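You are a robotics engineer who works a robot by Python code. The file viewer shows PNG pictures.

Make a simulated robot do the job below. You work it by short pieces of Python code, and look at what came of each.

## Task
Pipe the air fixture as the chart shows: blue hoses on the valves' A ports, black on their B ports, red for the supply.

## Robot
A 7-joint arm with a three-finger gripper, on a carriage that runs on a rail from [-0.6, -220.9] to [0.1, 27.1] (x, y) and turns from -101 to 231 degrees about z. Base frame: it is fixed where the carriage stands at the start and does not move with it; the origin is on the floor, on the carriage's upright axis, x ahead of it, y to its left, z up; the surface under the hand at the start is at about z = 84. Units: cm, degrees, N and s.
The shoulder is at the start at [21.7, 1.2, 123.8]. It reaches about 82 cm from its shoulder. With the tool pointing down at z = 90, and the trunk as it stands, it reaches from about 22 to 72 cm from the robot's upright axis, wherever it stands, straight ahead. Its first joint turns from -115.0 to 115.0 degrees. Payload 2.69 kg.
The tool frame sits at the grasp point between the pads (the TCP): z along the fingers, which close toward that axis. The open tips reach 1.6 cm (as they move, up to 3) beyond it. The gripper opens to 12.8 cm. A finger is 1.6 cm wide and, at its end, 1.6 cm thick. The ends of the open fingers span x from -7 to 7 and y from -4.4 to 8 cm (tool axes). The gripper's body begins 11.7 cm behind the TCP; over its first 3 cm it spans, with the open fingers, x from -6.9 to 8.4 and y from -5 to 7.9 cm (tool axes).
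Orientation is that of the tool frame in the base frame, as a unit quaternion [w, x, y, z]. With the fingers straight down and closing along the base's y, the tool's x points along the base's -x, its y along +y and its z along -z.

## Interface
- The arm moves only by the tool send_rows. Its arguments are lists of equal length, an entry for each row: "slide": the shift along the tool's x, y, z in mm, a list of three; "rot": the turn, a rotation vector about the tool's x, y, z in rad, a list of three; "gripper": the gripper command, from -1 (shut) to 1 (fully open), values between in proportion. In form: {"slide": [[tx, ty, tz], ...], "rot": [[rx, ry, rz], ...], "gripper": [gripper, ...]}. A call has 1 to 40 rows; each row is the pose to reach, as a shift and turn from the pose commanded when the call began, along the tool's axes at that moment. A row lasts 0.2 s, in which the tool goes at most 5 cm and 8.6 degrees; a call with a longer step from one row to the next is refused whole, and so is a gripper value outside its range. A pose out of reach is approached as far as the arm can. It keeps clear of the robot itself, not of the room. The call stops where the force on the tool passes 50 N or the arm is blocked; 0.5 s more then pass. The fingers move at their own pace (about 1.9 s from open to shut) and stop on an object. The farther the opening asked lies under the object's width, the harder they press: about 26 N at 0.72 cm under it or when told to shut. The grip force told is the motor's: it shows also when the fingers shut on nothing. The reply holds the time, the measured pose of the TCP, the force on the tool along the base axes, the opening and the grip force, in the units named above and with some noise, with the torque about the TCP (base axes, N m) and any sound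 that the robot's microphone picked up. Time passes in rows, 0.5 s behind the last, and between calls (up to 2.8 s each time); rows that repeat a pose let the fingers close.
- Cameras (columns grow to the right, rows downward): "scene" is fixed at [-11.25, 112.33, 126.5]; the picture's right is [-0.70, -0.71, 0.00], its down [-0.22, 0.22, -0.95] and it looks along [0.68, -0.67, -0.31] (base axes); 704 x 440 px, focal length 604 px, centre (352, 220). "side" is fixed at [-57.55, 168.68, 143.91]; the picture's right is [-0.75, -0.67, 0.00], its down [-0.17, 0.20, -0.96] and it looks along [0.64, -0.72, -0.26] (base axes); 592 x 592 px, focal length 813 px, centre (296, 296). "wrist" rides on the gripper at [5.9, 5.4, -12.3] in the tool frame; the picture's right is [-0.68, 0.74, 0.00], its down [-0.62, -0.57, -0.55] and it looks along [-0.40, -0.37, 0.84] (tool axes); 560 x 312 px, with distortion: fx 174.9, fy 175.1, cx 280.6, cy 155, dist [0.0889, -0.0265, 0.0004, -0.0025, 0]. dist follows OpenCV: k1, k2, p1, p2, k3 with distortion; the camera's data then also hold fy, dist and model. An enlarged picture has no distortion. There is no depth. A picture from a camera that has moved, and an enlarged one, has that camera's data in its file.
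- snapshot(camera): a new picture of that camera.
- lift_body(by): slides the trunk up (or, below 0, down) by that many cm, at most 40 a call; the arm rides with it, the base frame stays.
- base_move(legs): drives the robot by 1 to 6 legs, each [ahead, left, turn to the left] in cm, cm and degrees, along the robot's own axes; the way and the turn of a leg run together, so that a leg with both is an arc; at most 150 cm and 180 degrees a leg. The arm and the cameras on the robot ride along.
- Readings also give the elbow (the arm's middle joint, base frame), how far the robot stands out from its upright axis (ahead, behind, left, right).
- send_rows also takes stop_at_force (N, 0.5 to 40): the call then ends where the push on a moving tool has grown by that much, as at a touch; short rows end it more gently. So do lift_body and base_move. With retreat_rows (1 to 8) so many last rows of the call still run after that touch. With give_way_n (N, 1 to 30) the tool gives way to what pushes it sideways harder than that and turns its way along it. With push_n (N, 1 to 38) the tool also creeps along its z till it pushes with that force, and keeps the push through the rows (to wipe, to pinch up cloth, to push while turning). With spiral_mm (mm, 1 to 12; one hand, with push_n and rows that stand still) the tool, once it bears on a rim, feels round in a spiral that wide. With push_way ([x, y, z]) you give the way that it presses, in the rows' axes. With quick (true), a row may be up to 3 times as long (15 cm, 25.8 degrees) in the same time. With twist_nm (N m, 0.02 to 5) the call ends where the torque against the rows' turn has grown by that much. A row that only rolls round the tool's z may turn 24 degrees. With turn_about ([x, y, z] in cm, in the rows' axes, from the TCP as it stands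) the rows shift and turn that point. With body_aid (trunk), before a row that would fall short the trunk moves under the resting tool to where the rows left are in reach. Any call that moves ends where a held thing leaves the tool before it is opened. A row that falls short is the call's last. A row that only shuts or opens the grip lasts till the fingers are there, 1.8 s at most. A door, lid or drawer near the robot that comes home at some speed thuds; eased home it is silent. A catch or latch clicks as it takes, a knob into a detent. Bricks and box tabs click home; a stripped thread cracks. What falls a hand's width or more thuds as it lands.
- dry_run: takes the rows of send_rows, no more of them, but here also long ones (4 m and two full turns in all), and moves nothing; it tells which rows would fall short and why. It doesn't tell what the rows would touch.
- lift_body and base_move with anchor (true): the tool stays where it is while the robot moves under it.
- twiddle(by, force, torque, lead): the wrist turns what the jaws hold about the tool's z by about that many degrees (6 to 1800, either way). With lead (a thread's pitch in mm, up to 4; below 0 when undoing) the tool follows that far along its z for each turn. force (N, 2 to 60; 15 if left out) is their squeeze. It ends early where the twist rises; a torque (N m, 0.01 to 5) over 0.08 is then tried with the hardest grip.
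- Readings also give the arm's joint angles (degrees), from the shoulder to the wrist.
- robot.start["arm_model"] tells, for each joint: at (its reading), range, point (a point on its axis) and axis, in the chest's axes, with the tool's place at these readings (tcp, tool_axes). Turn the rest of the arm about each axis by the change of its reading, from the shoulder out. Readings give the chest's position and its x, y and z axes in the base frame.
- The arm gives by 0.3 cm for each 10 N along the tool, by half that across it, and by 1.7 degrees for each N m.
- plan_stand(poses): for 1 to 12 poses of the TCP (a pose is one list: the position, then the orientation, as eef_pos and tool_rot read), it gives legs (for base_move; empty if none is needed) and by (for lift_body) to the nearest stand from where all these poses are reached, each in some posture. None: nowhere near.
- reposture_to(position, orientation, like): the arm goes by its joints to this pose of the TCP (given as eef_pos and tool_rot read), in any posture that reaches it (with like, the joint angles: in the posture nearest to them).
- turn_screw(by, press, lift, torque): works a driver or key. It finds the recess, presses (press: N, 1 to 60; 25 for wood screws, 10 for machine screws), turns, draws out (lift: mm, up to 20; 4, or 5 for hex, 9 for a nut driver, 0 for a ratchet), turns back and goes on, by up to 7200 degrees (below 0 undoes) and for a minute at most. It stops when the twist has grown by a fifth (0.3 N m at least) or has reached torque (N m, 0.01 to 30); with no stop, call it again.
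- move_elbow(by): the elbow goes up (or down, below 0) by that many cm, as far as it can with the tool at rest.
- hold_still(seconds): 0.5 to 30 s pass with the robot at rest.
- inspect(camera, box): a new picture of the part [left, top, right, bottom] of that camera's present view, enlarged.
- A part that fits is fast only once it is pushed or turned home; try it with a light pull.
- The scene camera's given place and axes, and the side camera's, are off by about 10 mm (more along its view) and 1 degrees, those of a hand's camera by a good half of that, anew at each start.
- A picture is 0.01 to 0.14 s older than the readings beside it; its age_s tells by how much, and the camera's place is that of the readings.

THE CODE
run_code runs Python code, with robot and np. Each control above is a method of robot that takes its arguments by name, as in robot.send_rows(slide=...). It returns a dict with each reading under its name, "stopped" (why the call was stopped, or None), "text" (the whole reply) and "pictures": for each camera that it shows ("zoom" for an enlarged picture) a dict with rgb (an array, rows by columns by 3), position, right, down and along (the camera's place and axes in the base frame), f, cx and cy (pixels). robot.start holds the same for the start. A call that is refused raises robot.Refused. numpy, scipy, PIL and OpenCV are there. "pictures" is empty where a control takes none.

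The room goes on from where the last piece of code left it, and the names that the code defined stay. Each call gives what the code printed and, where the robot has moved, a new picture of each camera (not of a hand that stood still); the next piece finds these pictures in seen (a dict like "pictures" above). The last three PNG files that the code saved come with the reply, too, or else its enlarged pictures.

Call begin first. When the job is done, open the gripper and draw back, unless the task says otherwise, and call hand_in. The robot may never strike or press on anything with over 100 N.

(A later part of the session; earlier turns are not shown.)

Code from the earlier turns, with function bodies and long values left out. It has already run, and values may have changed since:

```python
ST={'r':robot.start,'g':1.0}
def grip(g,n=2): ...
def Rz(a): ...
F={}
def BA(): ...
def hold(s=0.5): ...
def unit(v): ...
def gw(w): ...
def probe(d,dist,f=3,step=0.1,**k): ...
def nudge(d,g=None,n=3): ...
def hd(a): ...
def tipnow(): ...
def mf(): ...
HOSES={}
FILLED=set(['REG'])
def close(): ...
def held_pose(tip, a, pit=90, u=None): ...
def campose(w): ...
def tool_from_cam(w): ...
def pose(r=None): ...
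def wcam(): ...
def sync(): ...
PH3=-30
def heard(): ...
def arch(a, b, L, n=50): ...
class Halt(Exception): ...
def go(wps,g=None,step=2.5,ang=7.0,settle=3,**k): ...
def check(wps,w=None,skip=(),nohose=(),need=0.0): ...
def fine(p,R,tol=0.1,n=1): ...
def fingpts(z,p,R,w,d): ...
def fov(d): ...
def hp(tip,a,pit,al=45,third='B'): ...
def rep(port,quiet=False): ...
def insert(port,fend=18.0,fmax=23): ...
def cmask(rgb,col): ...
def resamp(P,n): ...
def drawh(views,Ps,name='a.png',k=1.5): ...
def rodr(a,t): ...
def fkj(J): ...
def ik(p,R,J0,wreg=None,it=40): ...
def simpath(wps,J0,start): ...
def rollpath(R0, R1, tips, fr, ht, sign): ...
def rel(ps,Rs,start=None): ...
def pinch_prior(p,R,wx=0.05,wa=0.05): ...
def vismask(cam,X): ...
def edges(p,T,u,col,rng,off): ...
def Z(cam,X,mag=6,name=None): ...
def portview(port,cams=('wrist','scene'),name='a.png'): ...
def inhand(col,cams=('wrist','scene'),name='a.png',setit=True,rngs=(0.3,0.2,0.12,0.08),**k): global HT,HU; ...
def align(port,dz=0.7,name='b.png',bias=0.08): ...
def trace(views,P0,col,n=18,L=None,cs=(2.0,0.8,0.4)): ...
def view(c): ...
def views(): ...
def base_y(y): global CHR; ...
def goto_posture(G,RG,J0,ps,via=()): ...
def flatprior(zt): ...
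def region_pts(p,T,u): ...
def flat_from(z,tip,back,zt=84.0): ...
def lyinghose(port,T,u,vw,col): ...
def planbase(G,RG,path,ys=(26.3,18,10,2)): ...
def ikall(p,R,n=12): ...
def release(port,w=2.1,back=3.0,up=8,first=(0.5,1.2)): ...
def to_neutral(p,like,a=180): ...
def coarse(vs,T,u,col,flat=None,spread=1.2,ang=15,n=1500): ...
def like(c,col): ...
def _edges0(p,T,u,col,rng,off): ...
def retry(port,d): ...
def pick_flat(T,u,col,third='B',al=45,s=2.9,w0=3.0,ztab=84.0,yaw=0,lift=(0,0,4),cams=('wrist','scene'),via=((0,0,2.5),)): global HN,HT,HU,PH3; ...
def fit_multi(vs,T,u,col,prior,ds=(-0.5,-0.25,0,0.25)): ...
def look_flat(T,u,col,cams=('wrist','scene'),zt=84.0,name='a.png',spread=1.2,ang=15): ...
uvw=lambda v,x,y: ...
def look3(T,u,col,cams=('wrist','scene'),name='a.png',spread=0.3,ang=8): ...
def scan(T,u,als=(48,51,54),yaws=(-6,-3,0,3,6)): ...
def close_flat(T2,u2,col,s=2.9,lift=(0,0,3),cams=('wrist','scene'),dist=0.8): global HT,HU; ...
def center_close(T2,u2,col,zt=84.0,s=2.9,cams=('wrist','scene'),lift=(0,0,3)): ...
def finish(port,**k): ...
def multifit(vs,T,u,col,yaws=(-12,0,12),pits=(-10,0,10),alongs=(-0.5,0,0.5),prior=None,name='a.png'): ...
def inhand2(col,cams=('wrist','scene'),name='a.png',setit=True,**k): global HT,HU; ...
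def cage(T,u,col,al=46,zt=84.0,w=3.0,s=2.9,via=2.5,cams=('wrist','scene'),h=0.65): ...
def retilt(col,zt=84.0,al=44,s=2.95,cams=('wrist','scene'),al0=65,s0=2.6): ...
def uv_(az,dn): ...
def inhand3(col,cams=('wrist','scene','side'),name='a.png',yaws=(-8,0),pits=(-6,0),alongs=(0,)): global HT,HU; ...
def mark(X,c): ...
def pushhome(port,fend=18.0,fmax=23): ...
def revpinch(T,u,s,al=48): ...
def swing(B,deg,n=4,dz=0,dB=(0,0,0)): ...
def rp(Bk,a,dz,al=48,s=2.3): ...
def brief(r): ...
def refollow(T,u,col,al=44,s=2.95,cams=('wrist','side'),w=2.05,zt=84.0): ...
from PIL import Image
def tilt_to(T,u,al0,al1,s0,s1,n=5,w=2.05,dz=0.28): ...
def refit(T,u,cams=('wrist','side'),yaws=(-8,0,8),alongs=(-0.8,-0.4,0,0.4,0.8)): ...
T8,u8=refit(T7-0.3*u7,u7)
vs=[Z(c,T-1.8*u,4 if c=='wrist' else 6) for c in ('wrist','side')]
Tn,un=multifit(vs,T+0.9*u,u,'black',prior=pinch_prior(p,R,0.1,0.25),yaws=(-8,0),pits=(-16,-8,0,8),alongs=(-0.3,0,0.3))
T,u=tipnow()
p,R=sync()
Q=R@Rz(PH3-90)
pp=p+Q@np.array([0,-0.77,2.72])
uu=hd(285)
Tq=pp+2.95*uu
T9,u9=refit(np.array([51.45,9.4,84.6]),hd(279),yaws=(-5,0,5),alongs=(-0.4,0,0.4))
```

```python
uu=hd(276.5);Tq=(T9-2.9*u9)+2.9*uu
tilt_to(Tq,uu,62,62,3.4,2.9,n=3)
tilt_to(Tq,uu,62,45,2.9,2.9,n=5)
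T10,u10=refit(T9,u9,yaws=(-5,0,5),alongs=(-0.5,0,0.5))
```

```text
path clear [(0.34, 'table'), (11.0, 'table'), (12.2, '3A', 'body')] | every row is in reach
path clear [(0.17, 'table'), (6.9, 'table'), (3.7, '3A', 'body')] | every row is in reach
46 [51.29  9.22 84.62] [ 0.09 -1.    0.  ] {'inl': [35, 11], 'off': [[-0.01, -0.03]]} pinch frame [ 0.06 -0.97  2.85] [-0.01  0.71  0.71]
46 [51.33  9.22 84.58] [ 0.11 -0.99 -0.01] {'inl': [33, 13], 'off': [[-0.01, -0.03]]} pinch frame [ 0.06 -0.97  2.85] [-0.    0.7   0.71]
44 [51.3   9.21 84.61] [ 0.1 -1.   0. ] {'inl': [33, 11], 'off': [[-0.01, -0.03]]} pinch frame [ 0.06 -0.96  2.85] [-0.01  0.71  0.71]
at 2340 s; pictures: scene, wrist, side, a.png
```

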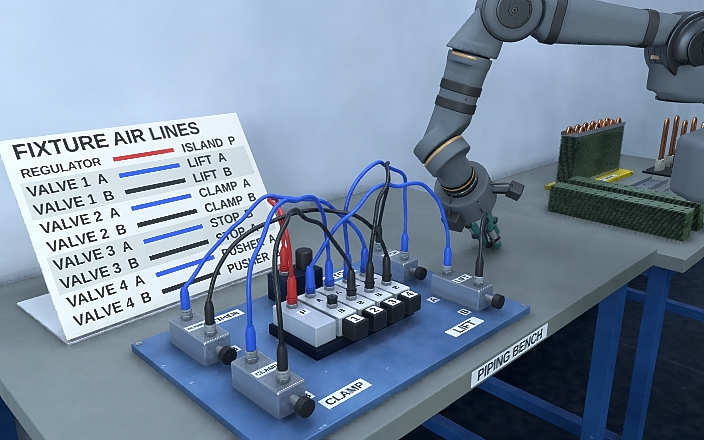

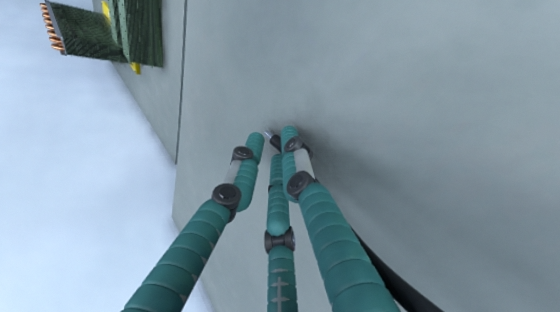

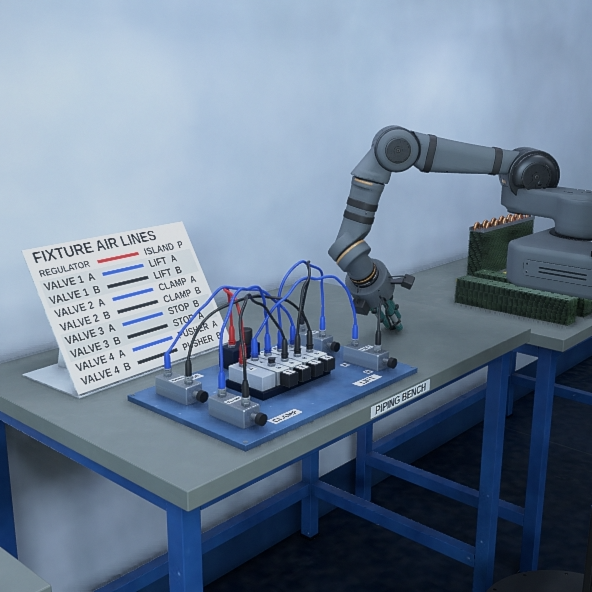

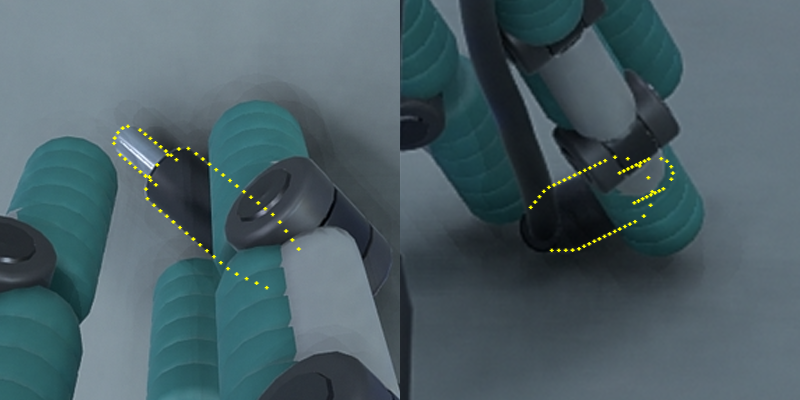

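```python
Tc=T10.copy();Tc[2]=84.6;uc=unit([u10[0],u10[1],0])
grip(gw(1.9),1)
_=close_flat(Tc,uc,'black',2.9,(0,0,3),('wrist',),dist=0.8)
print(tipnow(),mf())
```

```text
touch [50.83 13.42 87.26] [0.24 0.14 0.13]
t 2344.2 p [50.76 13.47 87.17] z [ 0.07 -0.7  -0.71] y [-0.9   0.26 -0.35] F [0.0, -0.3, -0.4] T [-0.01, 0.0, -0.02] w 1.62 ff 25.4 J [10.9, -53.8, 72.8, 93.1, -61.0, 63.7, -1.0] stop None {}
tip [51.31  9.02 87.51] u [ 0.11 -0.99 -0.01] {'inl': [31], 'off': []} | pinch pt [-0.   -0.79  2.86] u [0.01 0.7  0.71] angle 44.5 moved [ 0.09 -0.1   0.06]
(array([51.31,  9.02, 87.51]), array([ 0.11, -0.99, -0.01])) [ 0.16  0.15 -0.13]
at 2346 s; pictures: scene, wrist, side, a.png
```

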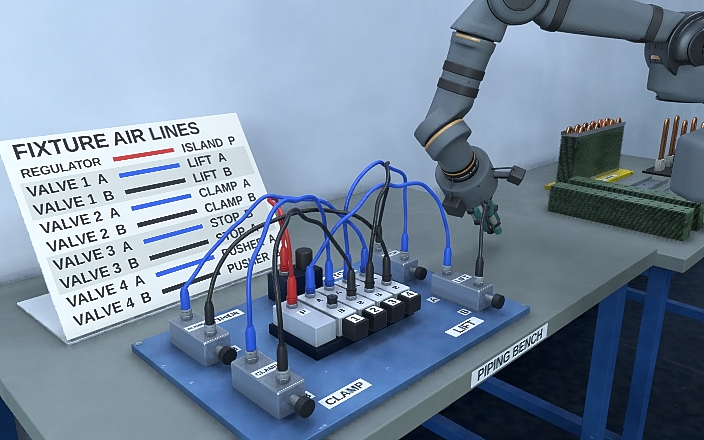

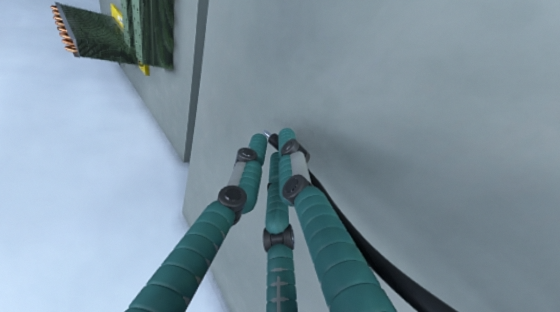

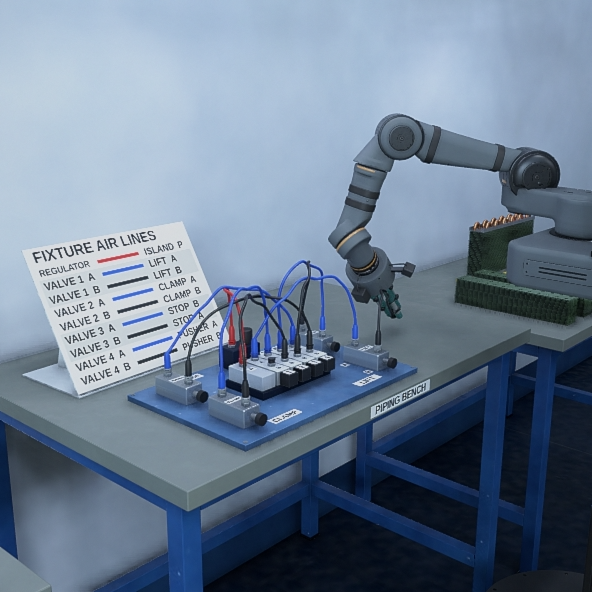

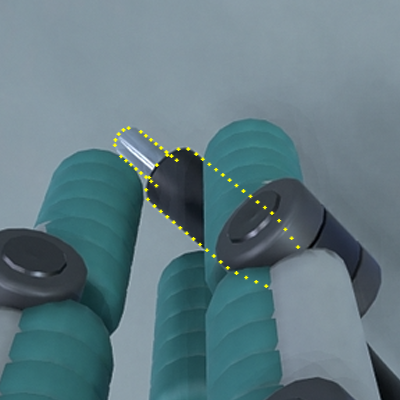

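```python
sync()
W=[held_pose([48,12,96],270,22),held_pose([42,17,103],250,48),held_pose([34,26,107],225,55),held_pose([31,38,109],208,55),held_pose([31,48,108],200,58),held_pose([33,58,102],185,75),held_pose([38,62,95],175,90),held_pose(F['1B']+[0,0,1.7],175),held_pose(F['1B']+[0,0,-1.8],175)]
J0=ST['r']['joint angles']
for k in range(1,len(W)+1): print(k,simpath(W[:k],J0,pose()))
check(W[:2],1.6); r=go(W[:2],step=1.2,ang=5,stop_at_force=5); hold(); brief(r); print(tipnow(),mf())
_=inhand('black',cams=('wrist',),setit=False)
```

```text
1 (0.0, 34, array([ 21., -58.,  41., 113., -40.,  52., -14.]))
2 (0.0, 18, array([ 33., -66.,  15., 129.,  -7.,  40., -20.]))
3 (0.0, 7, array([ 20., -80.,  -2., 140., -14.,  38.,  38.]))
4 (0.0, 7, array([  2., -79.,   6., 124., -23.,  51.,  73.]))
5 (0.0, 7, array([ -9., -73.,  19., 109., -30.,  55.,  88.]))
6 (0.0, 7, array([-22., -71.,  41.,  94., -55.,  60., 129.]))
7 (0.0, 7, array([-33., -61.,  64.,  76., -72.,  72., 144.]))
8 (0.0, 7, array([-29., -57.,  68.,  73., -75.,  66., 143.]))
9 (0.0, 7, array([-30., -56.,  74.,  70., -76.,  65., 147.]))
path clear [(3.89, 'table'), (9.9, 'sSTOPB'), (6.3, '3A', 'body')] | every row is in reach
None ['wrist_force: [0.0, -0.6, 0.2]', 'mean force: [-0.39, -0.19, 0.17]', 'width: 1.62', 'finger_force: 25.7', 'joint angles: [31.3, -63.5, 11.1, 127.2, -9.3, 46.9, -22.2]']
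(array([ 41.95,  17.02, 103.16]), array([-0.23, -0.63, -0.74])) [ 0.19 -0.11 -0.01]
tip [ 41.93  16.85 103.12] u [-0.24 -0.64 -0.73] {'inl': [31], 'off': []} | pinch pt [-0.01 -0.79  2.84] u [-0.    0.71  0.7 ] angle 45.5 moved [ 0.04  0.   -0.06]
at 2355 s; pictures: scene, wrist, side, a.png
```

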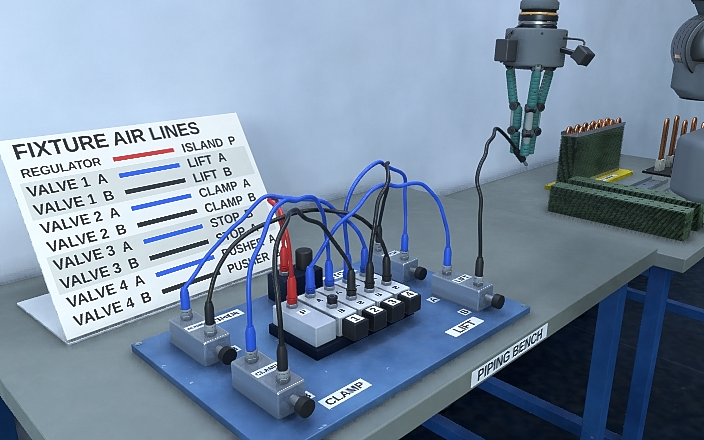

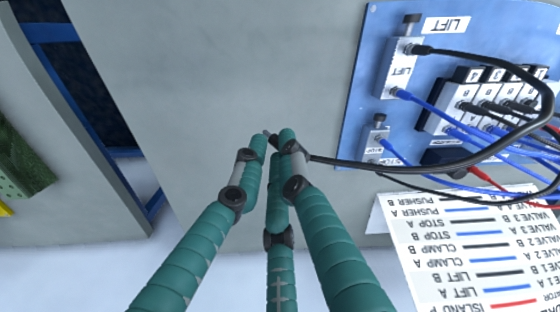

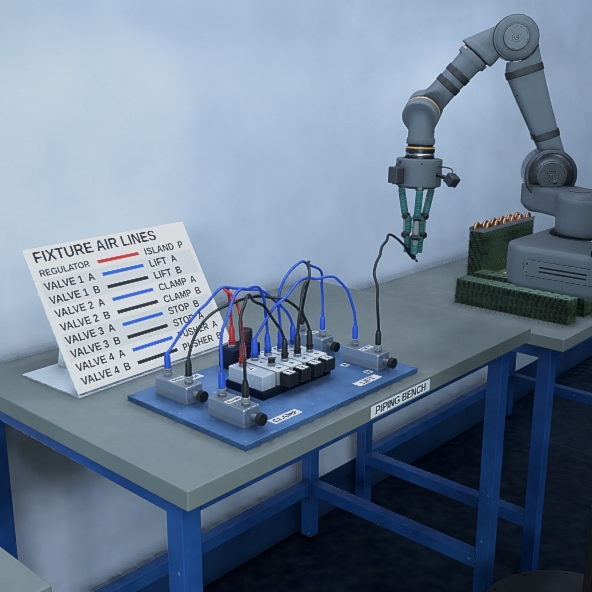

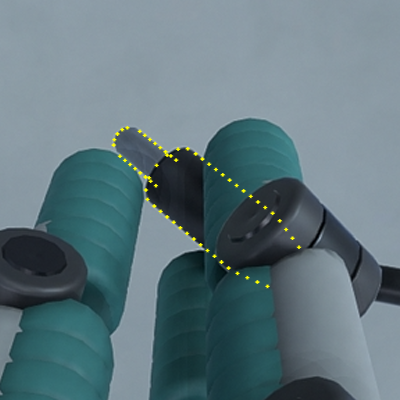

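```python
sync()
W=[held_pose([35,28,108],226,50),held_pose([31,38,110],208,50)]
check(W,1.6); r=go(W,step=1.2,ang=5,stop_at_force=5); hold(); brief(r); print(tipnow(),mf())
_=inhand('black',cams=('wrist',),setit=False)
```

```text
path clear [(18.1, 'sLIFTB'), (30.4, 'sLIFTA'), (13.2, '1A', 'finger')] | every row is in reach
None ['wrist_force: [0.4, -0.1, 0.7]', 'mean force: [-0.53, 0.23, 0.03]', 'width: 1.62', 'finger_force: 25.4', 'joint angles: [-2.7, -69.8, 4.9, 116.5, -21.4, 64.8, 59.6]']
(array([ 31.08,  38.28, 109.96]), array([-0.57, -0.3 , -0.77])) [-0.28  0.36  0.16]
tip [ 30.88  38.24 109.97] u [-0.58 -0.3  -0.76] {'inl': [34], 'off': []} | pinch pt [-0.   -0.79  2.83] u [-0.    0.71  0.71] angle 45.1 moved [ 0.03  0.01 -0.05]
at 2366 s; pictures: scene, wrist, side, a.png
```

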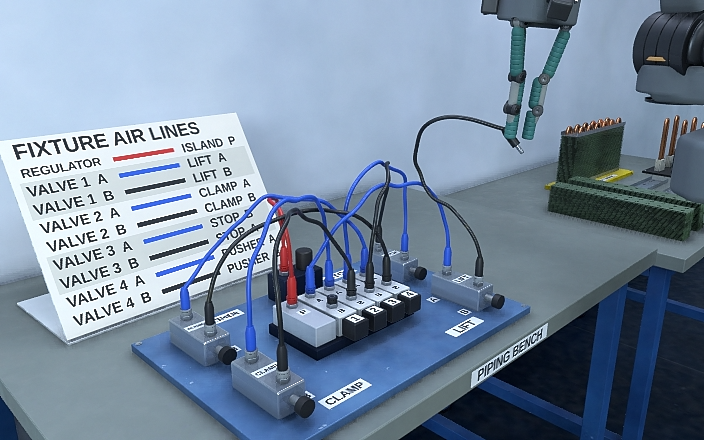

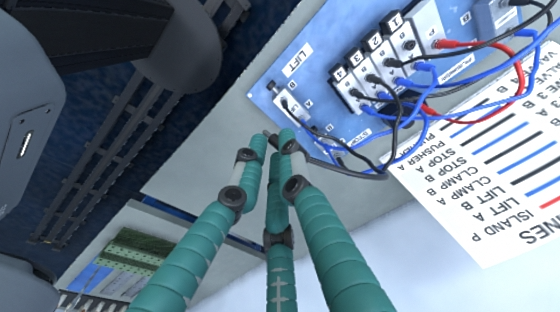

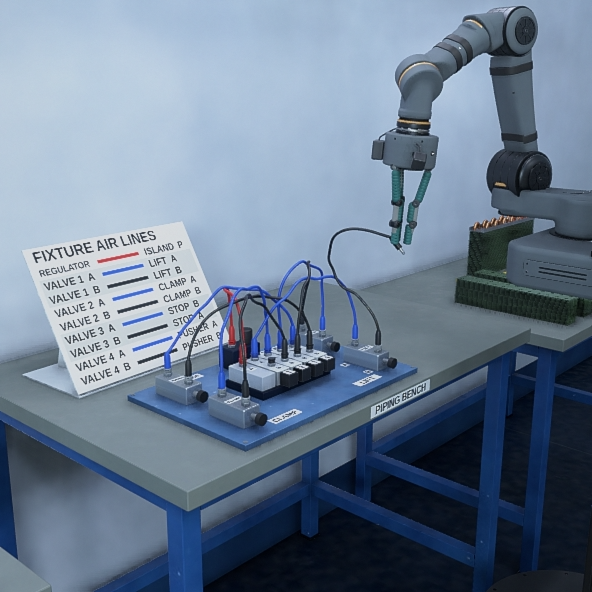

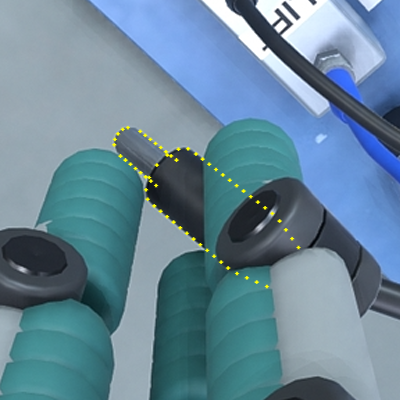

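```python
base_y(17); sync(); print(tipnow(),mf())
W=[held_pose([31,52,107],196,62),held_pose([33,59,101],183,80)]
W2=[held_pose([38,62,95],175,90),held_pose(F['1B']+[0,0,1.7],175),held_pose(F['1B']+[0,0,-1.8],175)]
J0=ST['r']['joint angles']
for k in range(1,6): print(k,simpath((W+W2)[:k],J0,pose()))
check(W,1.6); r=go(W,step=1.2,ang=5,stop_at_force=5); hold(); brief(r); print(tipnow(),mf())
_=inhand('black',cams=('wrist',),setit=False)
```

```text
base [0.23, 17.18, 0.4] None
(array([ 30.96,  45.19, 109.88]), array([-0.56, -0.3 , -0.77])) [-0.13 -0.06  0.11]
1 (0.01, 25, array([-11., -75.,  14., 121., -36.,  48., 105.]))
2 (0.01, 22, array([-20., -78.,  37., 111., -64.,  56., 150.]))
3 (0.01, 12, array([-25., -70.,  57.,  96., -75.,  64., 160.]))
4 (0.01, 12, array([-21., -66.,  61.,  93., -80.,  60., 160.]))
5 (0.01, 9, array([-21., -66.,  67.,  90., -82.,  58., 163.]))
path clear [(14.0, 's2B'), (26.3, 'sCLAMPB'), (10.4, '2B', 'finger')] | every row is in reach
None ['wrist_force: [0.3, 0.2, 0.7]', 'mean force: [-0.23, 0.38, 0.18]', 'width: 1.62', 'finger_force: 25.7', 'joint angles: [-19.8, -78.2, 33.8, 109.9, -62.9, 58.4, 145.3]']
(array([ 33.05,  59.12, 101.14]), array([-0.18, -0.  , -0.98])) [-0.21  0.13  0.2 ]
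tip [ 32.86  59.14 101.04] u [-0.08  0.04 -1.  ] {'inl': [19], 'off': []} | pinch pt [-0.   -0.58  2.52] u [-0.03  0.63  0.78] angle 38.9 moved [ 0.05  0.08 -0.15]
at 2377 s; pictures: scene, wrist, side, a.png
```

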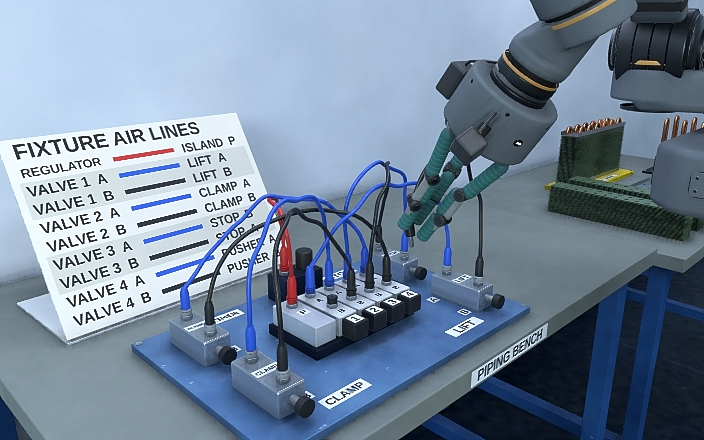

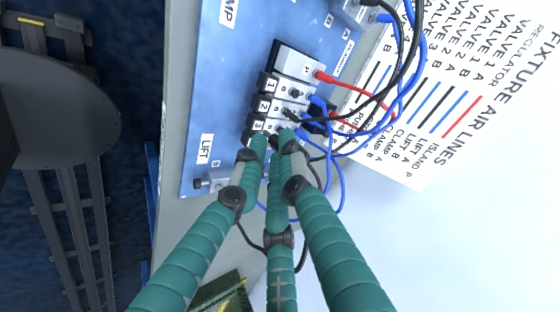

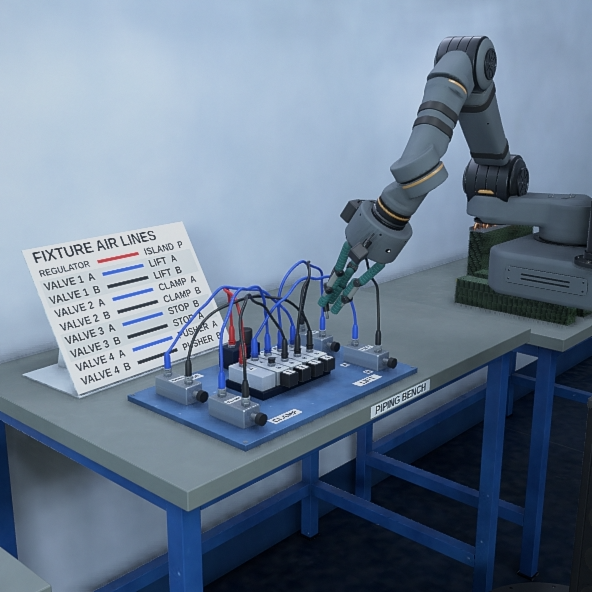

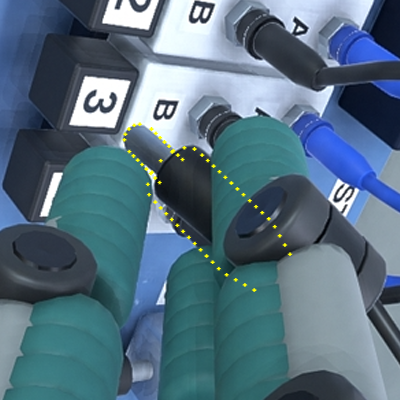

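```python
sync()
W=[held_pose([38,62,95.5],176,90)]
check(W,1.6); r=go(W,step=1.0,ang=4,stop_at_force=5); hold(); brief(r); print(tipnow(),mf())
_=inhand('black',cams=('wrist','scene'),setit=False,rngs=(0.15,0.1,0.08))
z=robot.inspect(camera='scene',box=[290,130,510,330])
Image.fromarray(z['pictures']['zoom']['rgb']).save('b.png')
```

```text
path clear [(7.13, 'sol'), (16.8, 'sCLAMPB'), (6.0, '2B', 'finger')] | every row is in reach
None ['wrist_force: [0.0, 0.9, 0.3]', 'mean force: [-0.18, 0.12, -0.44]', 'width: 1.62', 'finger_force: 26.1', 'joint angles: [-24.6, -71.0, 52.8, 96.4, -73.7, 66.3, 154.6]']
(array([38.12, 62.05, 95.64]), array([-0.  , -0.01, -1.  ])) [ 0.27  0.18 -0.08]
tip [37.93 62.15 95.64] u [-0.03  0.01 -1.  ] {'inl': [29, 37], 'off': [[0.1, -0.01]]} | pinch pt [-0.02 -0.79  2.8 ] u [-0.01  0.72  0.7 ] angle 45.9 moved [ 0.06  0.02 -0.11]
at 2381 s; pictures: scene, wrist, side, a.png, b.png
```

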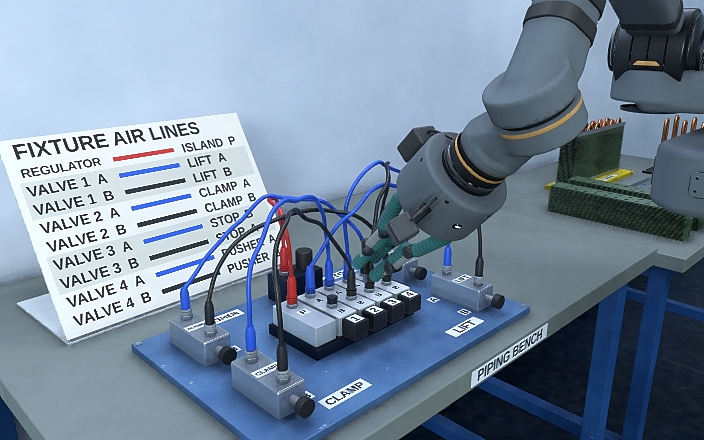

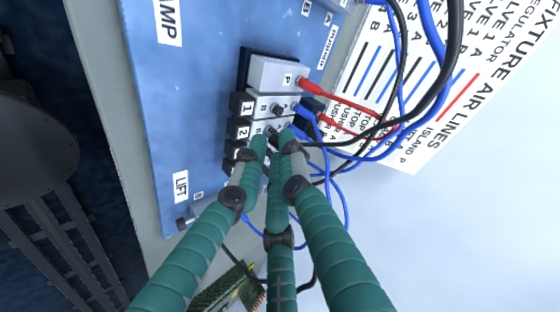

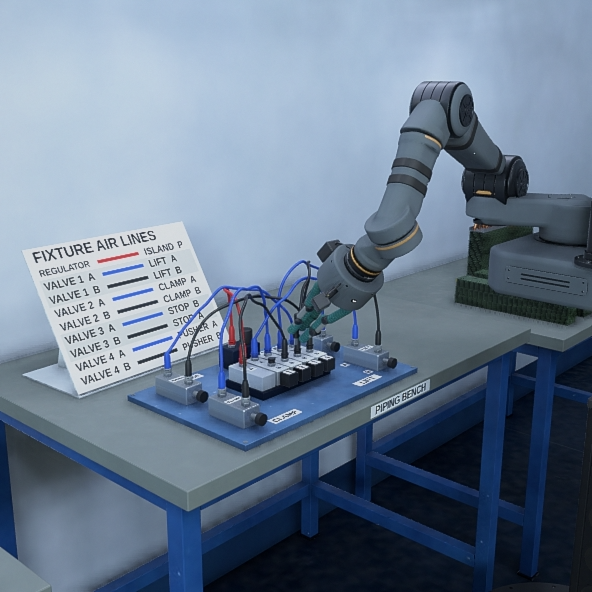

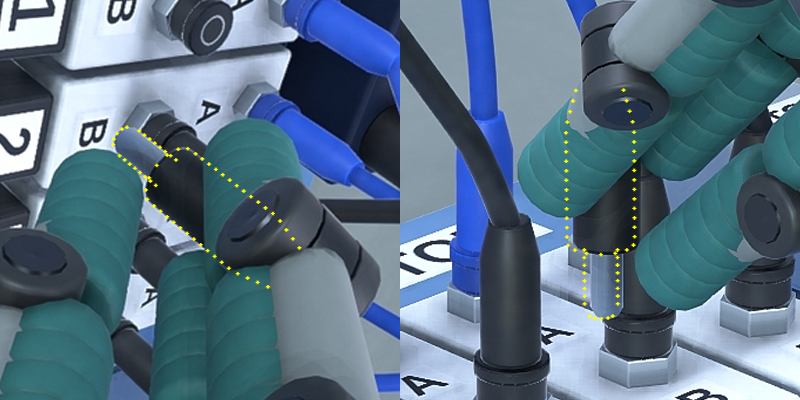

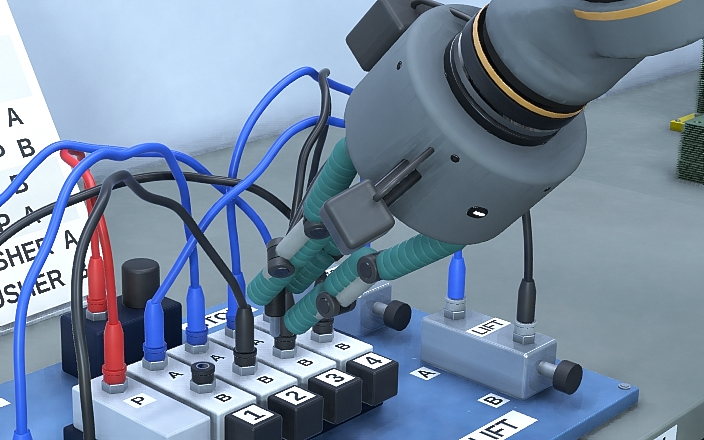

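```python
sync()
W=[held_pose([41,61.6,92.9],176,90),held_pose(F['1B']+[0,0,1.4],176)]
check(W+[held_pose(F['1B']+[0,0,-1.6],176)],1.6); r=go(W,step=0.7,ang=4,stop_at_force=4); hold(); brief(r); print(tipnow(),mf())
_=inhand('black',cams=('wrist',),setit=False,rngs=(0.15,0.1,0.08))
_=portview('1B',name='c.png')
z=robot.inspect(camera='scene',box=[270,150,470,340])
Image.fromarray(z['pictures']['zoom']['rgb']).save('b.png')
```

```text
path clear [(0.34, 'f1B'), (9.2, 'sCLAMPB'), (-0.1, '2B', 'finger')] | every row is in reach
None ['wrist_force: [-0.4, 0.8, -0.6]', 'mean force: [0.07, 0.35, -0.77]', 'width: 1.62', 'finger_force: 25.7', 'joint angles: [-18.6, -68.4, 58.2, 93.3, -79.7, 60.6, 156.7]']
(array([45.  , 61.34, 92.76]), array([ 0., -0., -1.])) [-0.08  0.29 -0.02]
tip [44.66 61.32 92.66] u [-0.01  0.   -1.  ] {'inl': [31], 'off': []} | pinch pt [-0.   -0.79  2.83] u [0.   0.71 0.7 ] angle 45.4 moved [ 0.03 -0.   -0.06]
tip-port [ 0.04 -0.21  1.37] u [ 0. -0. -1.]
at 2386 s; pictures: scene, wrist, side, a.png, c.png, b.png
```

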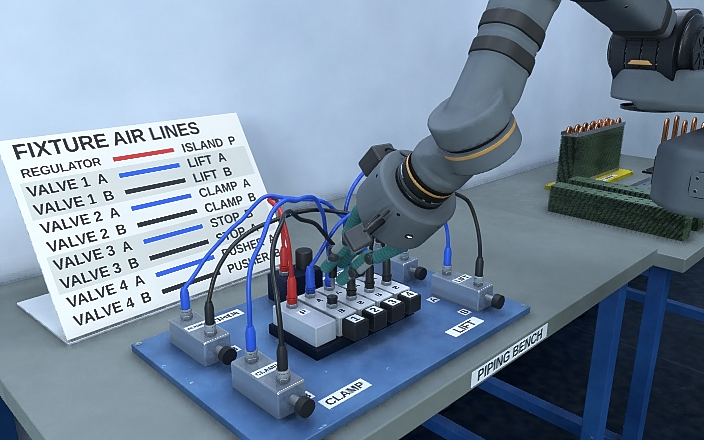

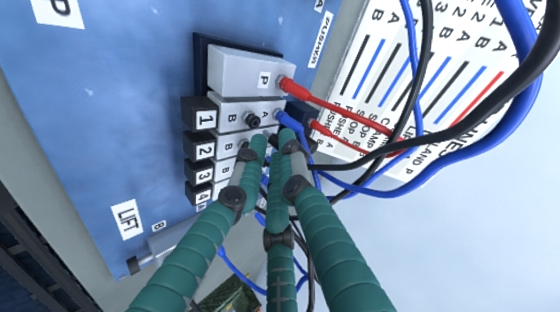

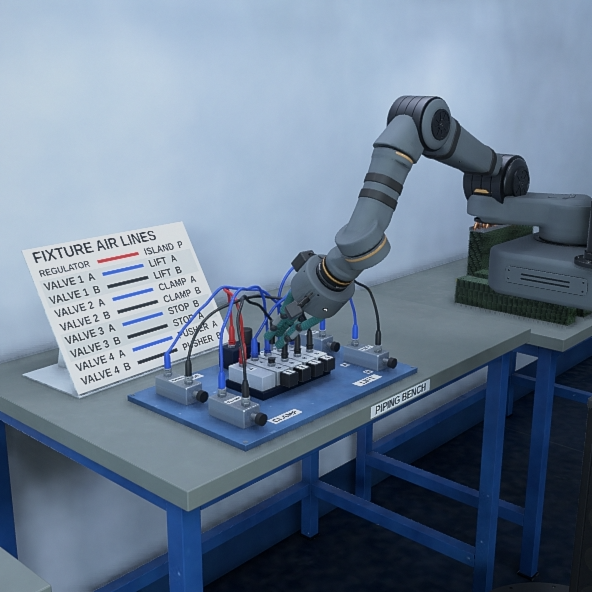

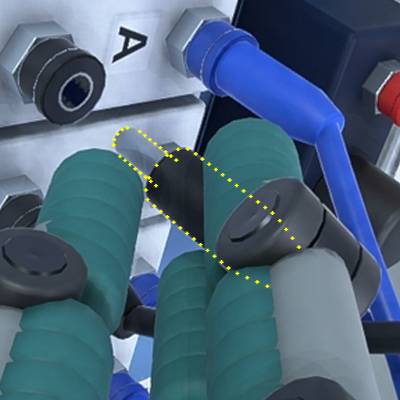

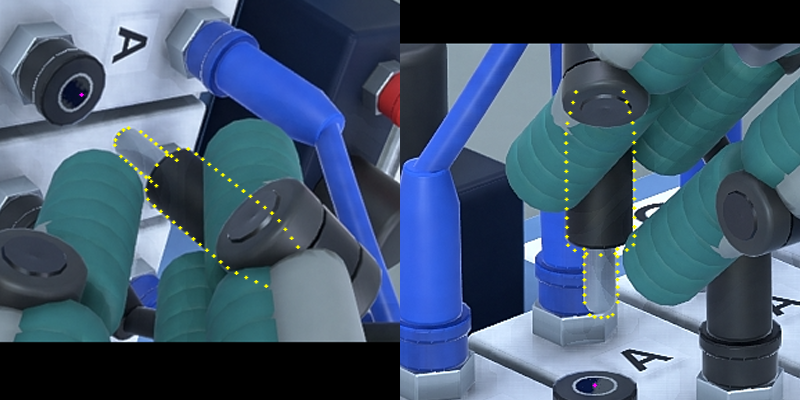

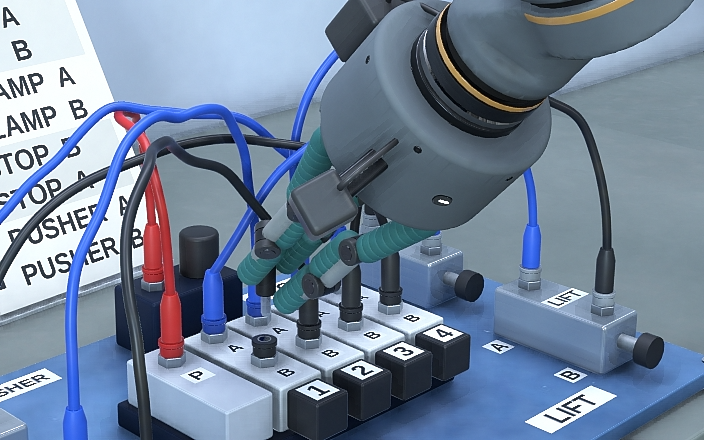

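```python
_=align('1B')
print(tipnow())
```

```text
hole off [0.14 0.01 0.  ] 42.3 True correct by [ 0.01 -0.    0.  ] dz 0.87
(array([44.83, 61.48, 92.14]), array([ 0., -0., -1.]))
at 2387 s; pictures: scene, wrist, side, b.png
```

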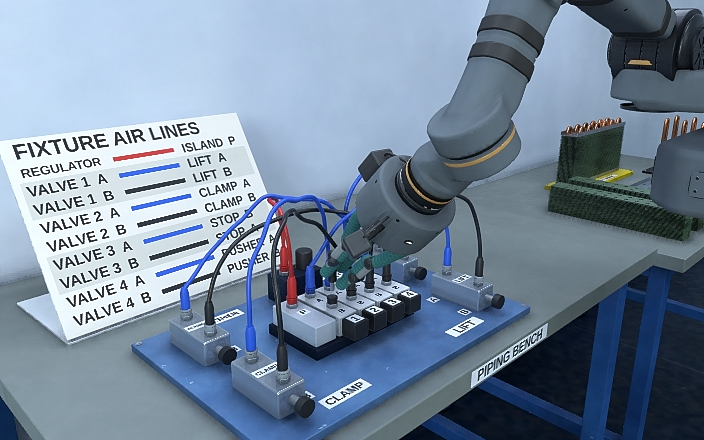

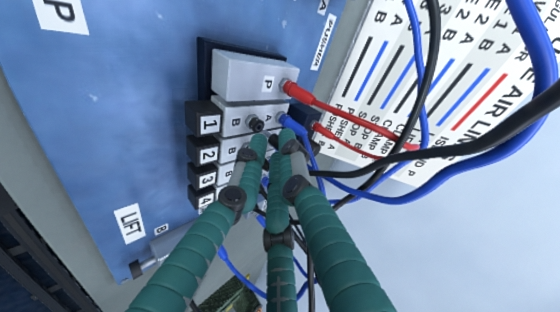

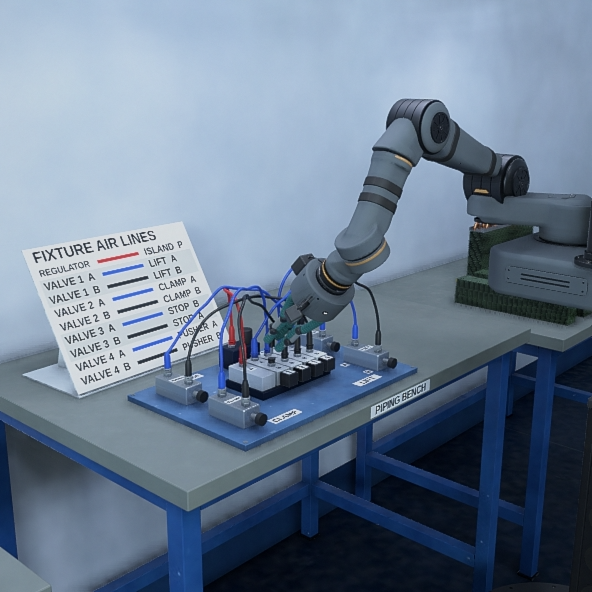

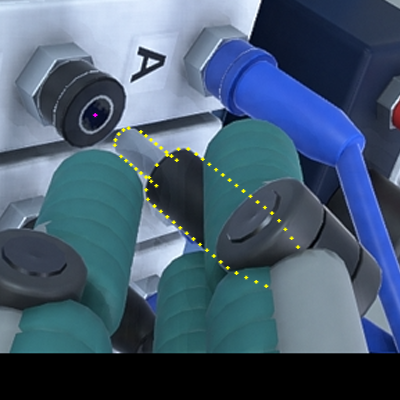

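```python
_=insert('1B')
_=portview('1B')
```

```text
d 0.55 xy -0.04 -0.02 F 0.4 0.2 -0.5 w 1.62  
  d 0.47 xy 0.12 0.00 F 0.4 -0.3 4.1 w 1.62  
  d 0.53 xy 0.06 -0.10 F 0.9 -0.5 5.7 w 1.62  
  d 0.88 xy 0.14 0.06 F -1.6 -1.3 5.2 w 1.62  
  d 0.88 xy -0.04 -0.02 F 0.5 -0.9 8.3 w 1.62  
  d 0.92 xy 0.09 0.03 F 1.1 -1.1 11.2 w 1.62  
  d 1.09 xy 0.19 0.01 F 0.8 -0.3 13.9 w 1.62  
  d 1.12 xy 0.19 0.01 F 1.2 -0.8 15.7 w 1.62  
  d 1.35 xy 0.12 -0.03 F 0.9 -0.4 12.3 w 1.62 ['heard: snap'] 
  d 1.56 xy -0.01 0.03 F -0.1 0.4 14.1 w 1.62  
  d 1.57 xy -0.01 0.03 F 0.0 0.2 15.7 w 1.62  
  d 1.56 xy 0.01 0.04 F 1.4 -0.5 18.5 w 1.62  
  d 1.52 xy 0.03 -0.04 F 1.4 -0.5 18.5 w 1.62  
SNAP True
tip-port [ 0.03 -0.04 -1.52] u [ 0.02  0.   -1.  ]
at 2403 s; pictures: scene, wrist, side, a.png
```

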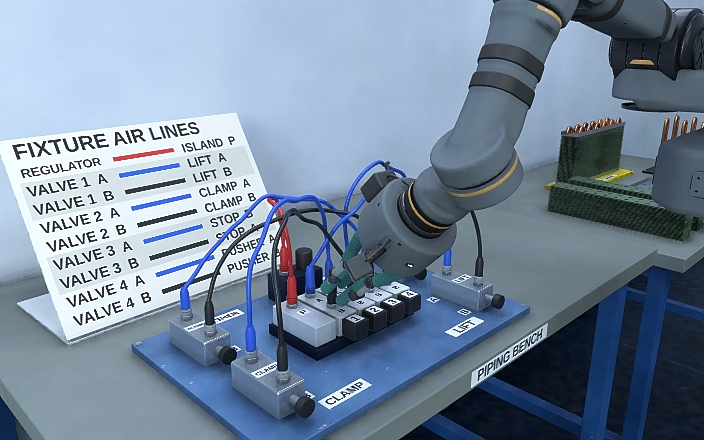

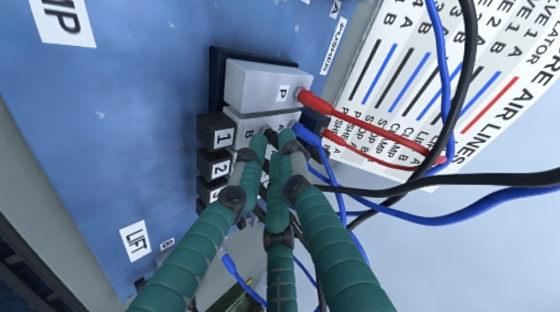

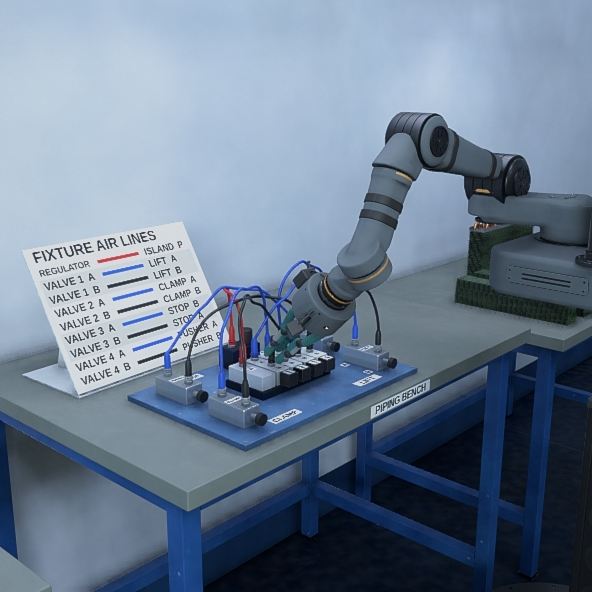

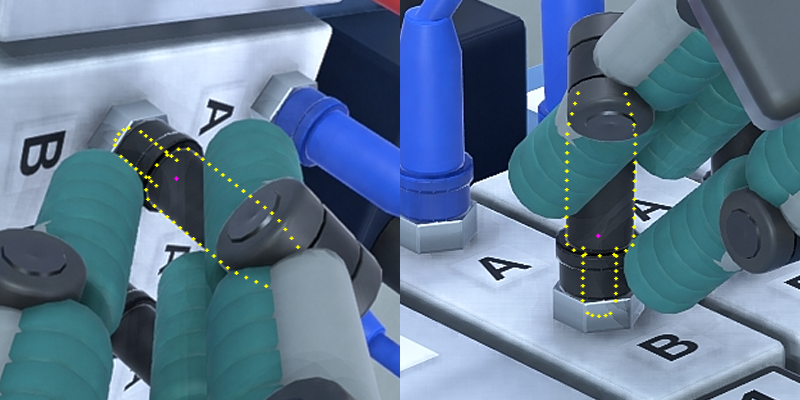

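```python
_=finish('1B',back=7,up=5,first=(1.0,1.2))
print(len(FILLED),mf())
```

```text
d 1.56 xy -0.00 0.03 F 0.2 0.7 10.7 w 1.62  
  d 1.47 xy 0.10 -0.06 F -1.5 1.4 2.2 w 1.62  
  d 1.47 xy 0.10 -0.07 F -2.0 1.6 -2.4 w 1.62  
  d 1.46 xy 0.11 -0.06 F -1.8 1.6 -2.2 w 1.62  
  d 1.47 xy 0.11 -0.07 F -1.8 0.3 -5.8 w 1.62  
path clear [(0.85, 's2B'), (10.0, 'sCLAMPB'), (1.1, '2B', 'finger')] | every row is in reach
t 2415.4 p [ 33.69  62.12 102.6 ] z [ 0.7  -0.04 -0.71] y [0.42 0.84 0.36] F [-0.2, 0.4, 0.3] T [-0.01, -0.01, 0.04] w 2.05 ff 0.1 J [-24.1, -74.3, 49.0, 96.4, -71.8, 70.4, 151.5] stop None {}
18 [ 0.08  0.09 -0.11]
at 2415 s; pictures: scene, wrist, side
```

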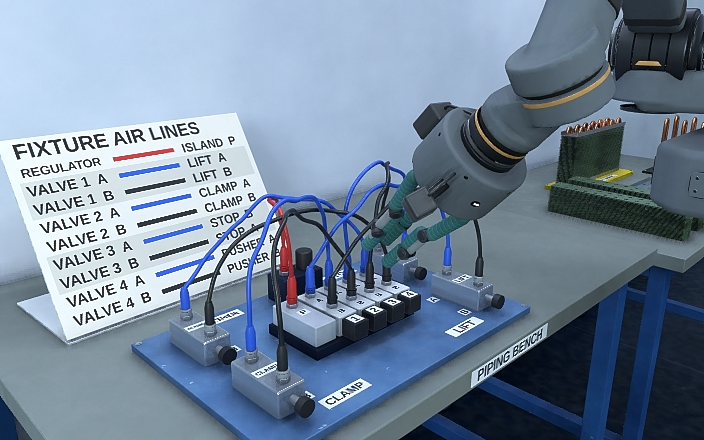

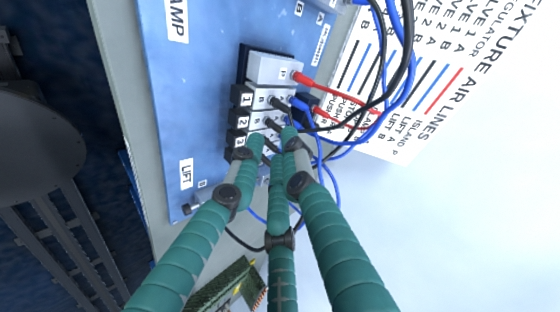

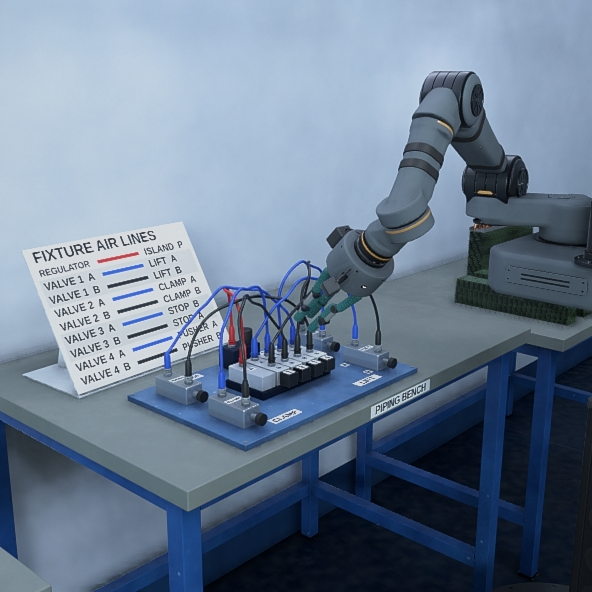

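```python
sync();HOSES['1B']=arch('1B','LIFTB',36)
wp=[hp([32,62,104],180,82),hp([34,58,114],195,55),hp([42,58,116],200,45)]
check(wp,2.05); r=go(wp,stop_at_force=5); hold(); brief(r)
z=robot.inspect(camera='scene',box=[150,140,530,430])
Image.fromarray(z['pictures']['zoom']['rgb']).resize((1400,int(1400*z['pictures']['zoom']['rgb'].shape[0]/z['pictures']['zoom']['rgb'].shape[1])),Image.LANCZOS).save('a.png')
z=robot.inspect(camera='side',box=[145,235,410,440])
Image.fromarray(z['pictures']['zoom']['rgb']).resize((1200,int(1200*z['pictures']['zoom']['rgb'].shape[0]/z['pictures']['zoom']['rgb'].shape[1])),Image.LANCZOS).save('b.png')
```

```text
path clear [(11.4, 'sol'), (21.2, 'sCLAMPB'), (7.1, '2B', 'finger')] | every row is in reach
None ['wrist_force: [-0.4, -0.3, -0.5]', 'mean force: [0.46, -0.12, 0.24]', 'width: 2.05', 'finger_force: 0.2', 'joint angles: [-24.6, -31.7, 33.2, 57.8, -35.0, 108.5, 32.0]']
at 2428 s; pictures: scene, wrist, side, a.png, b.png
```

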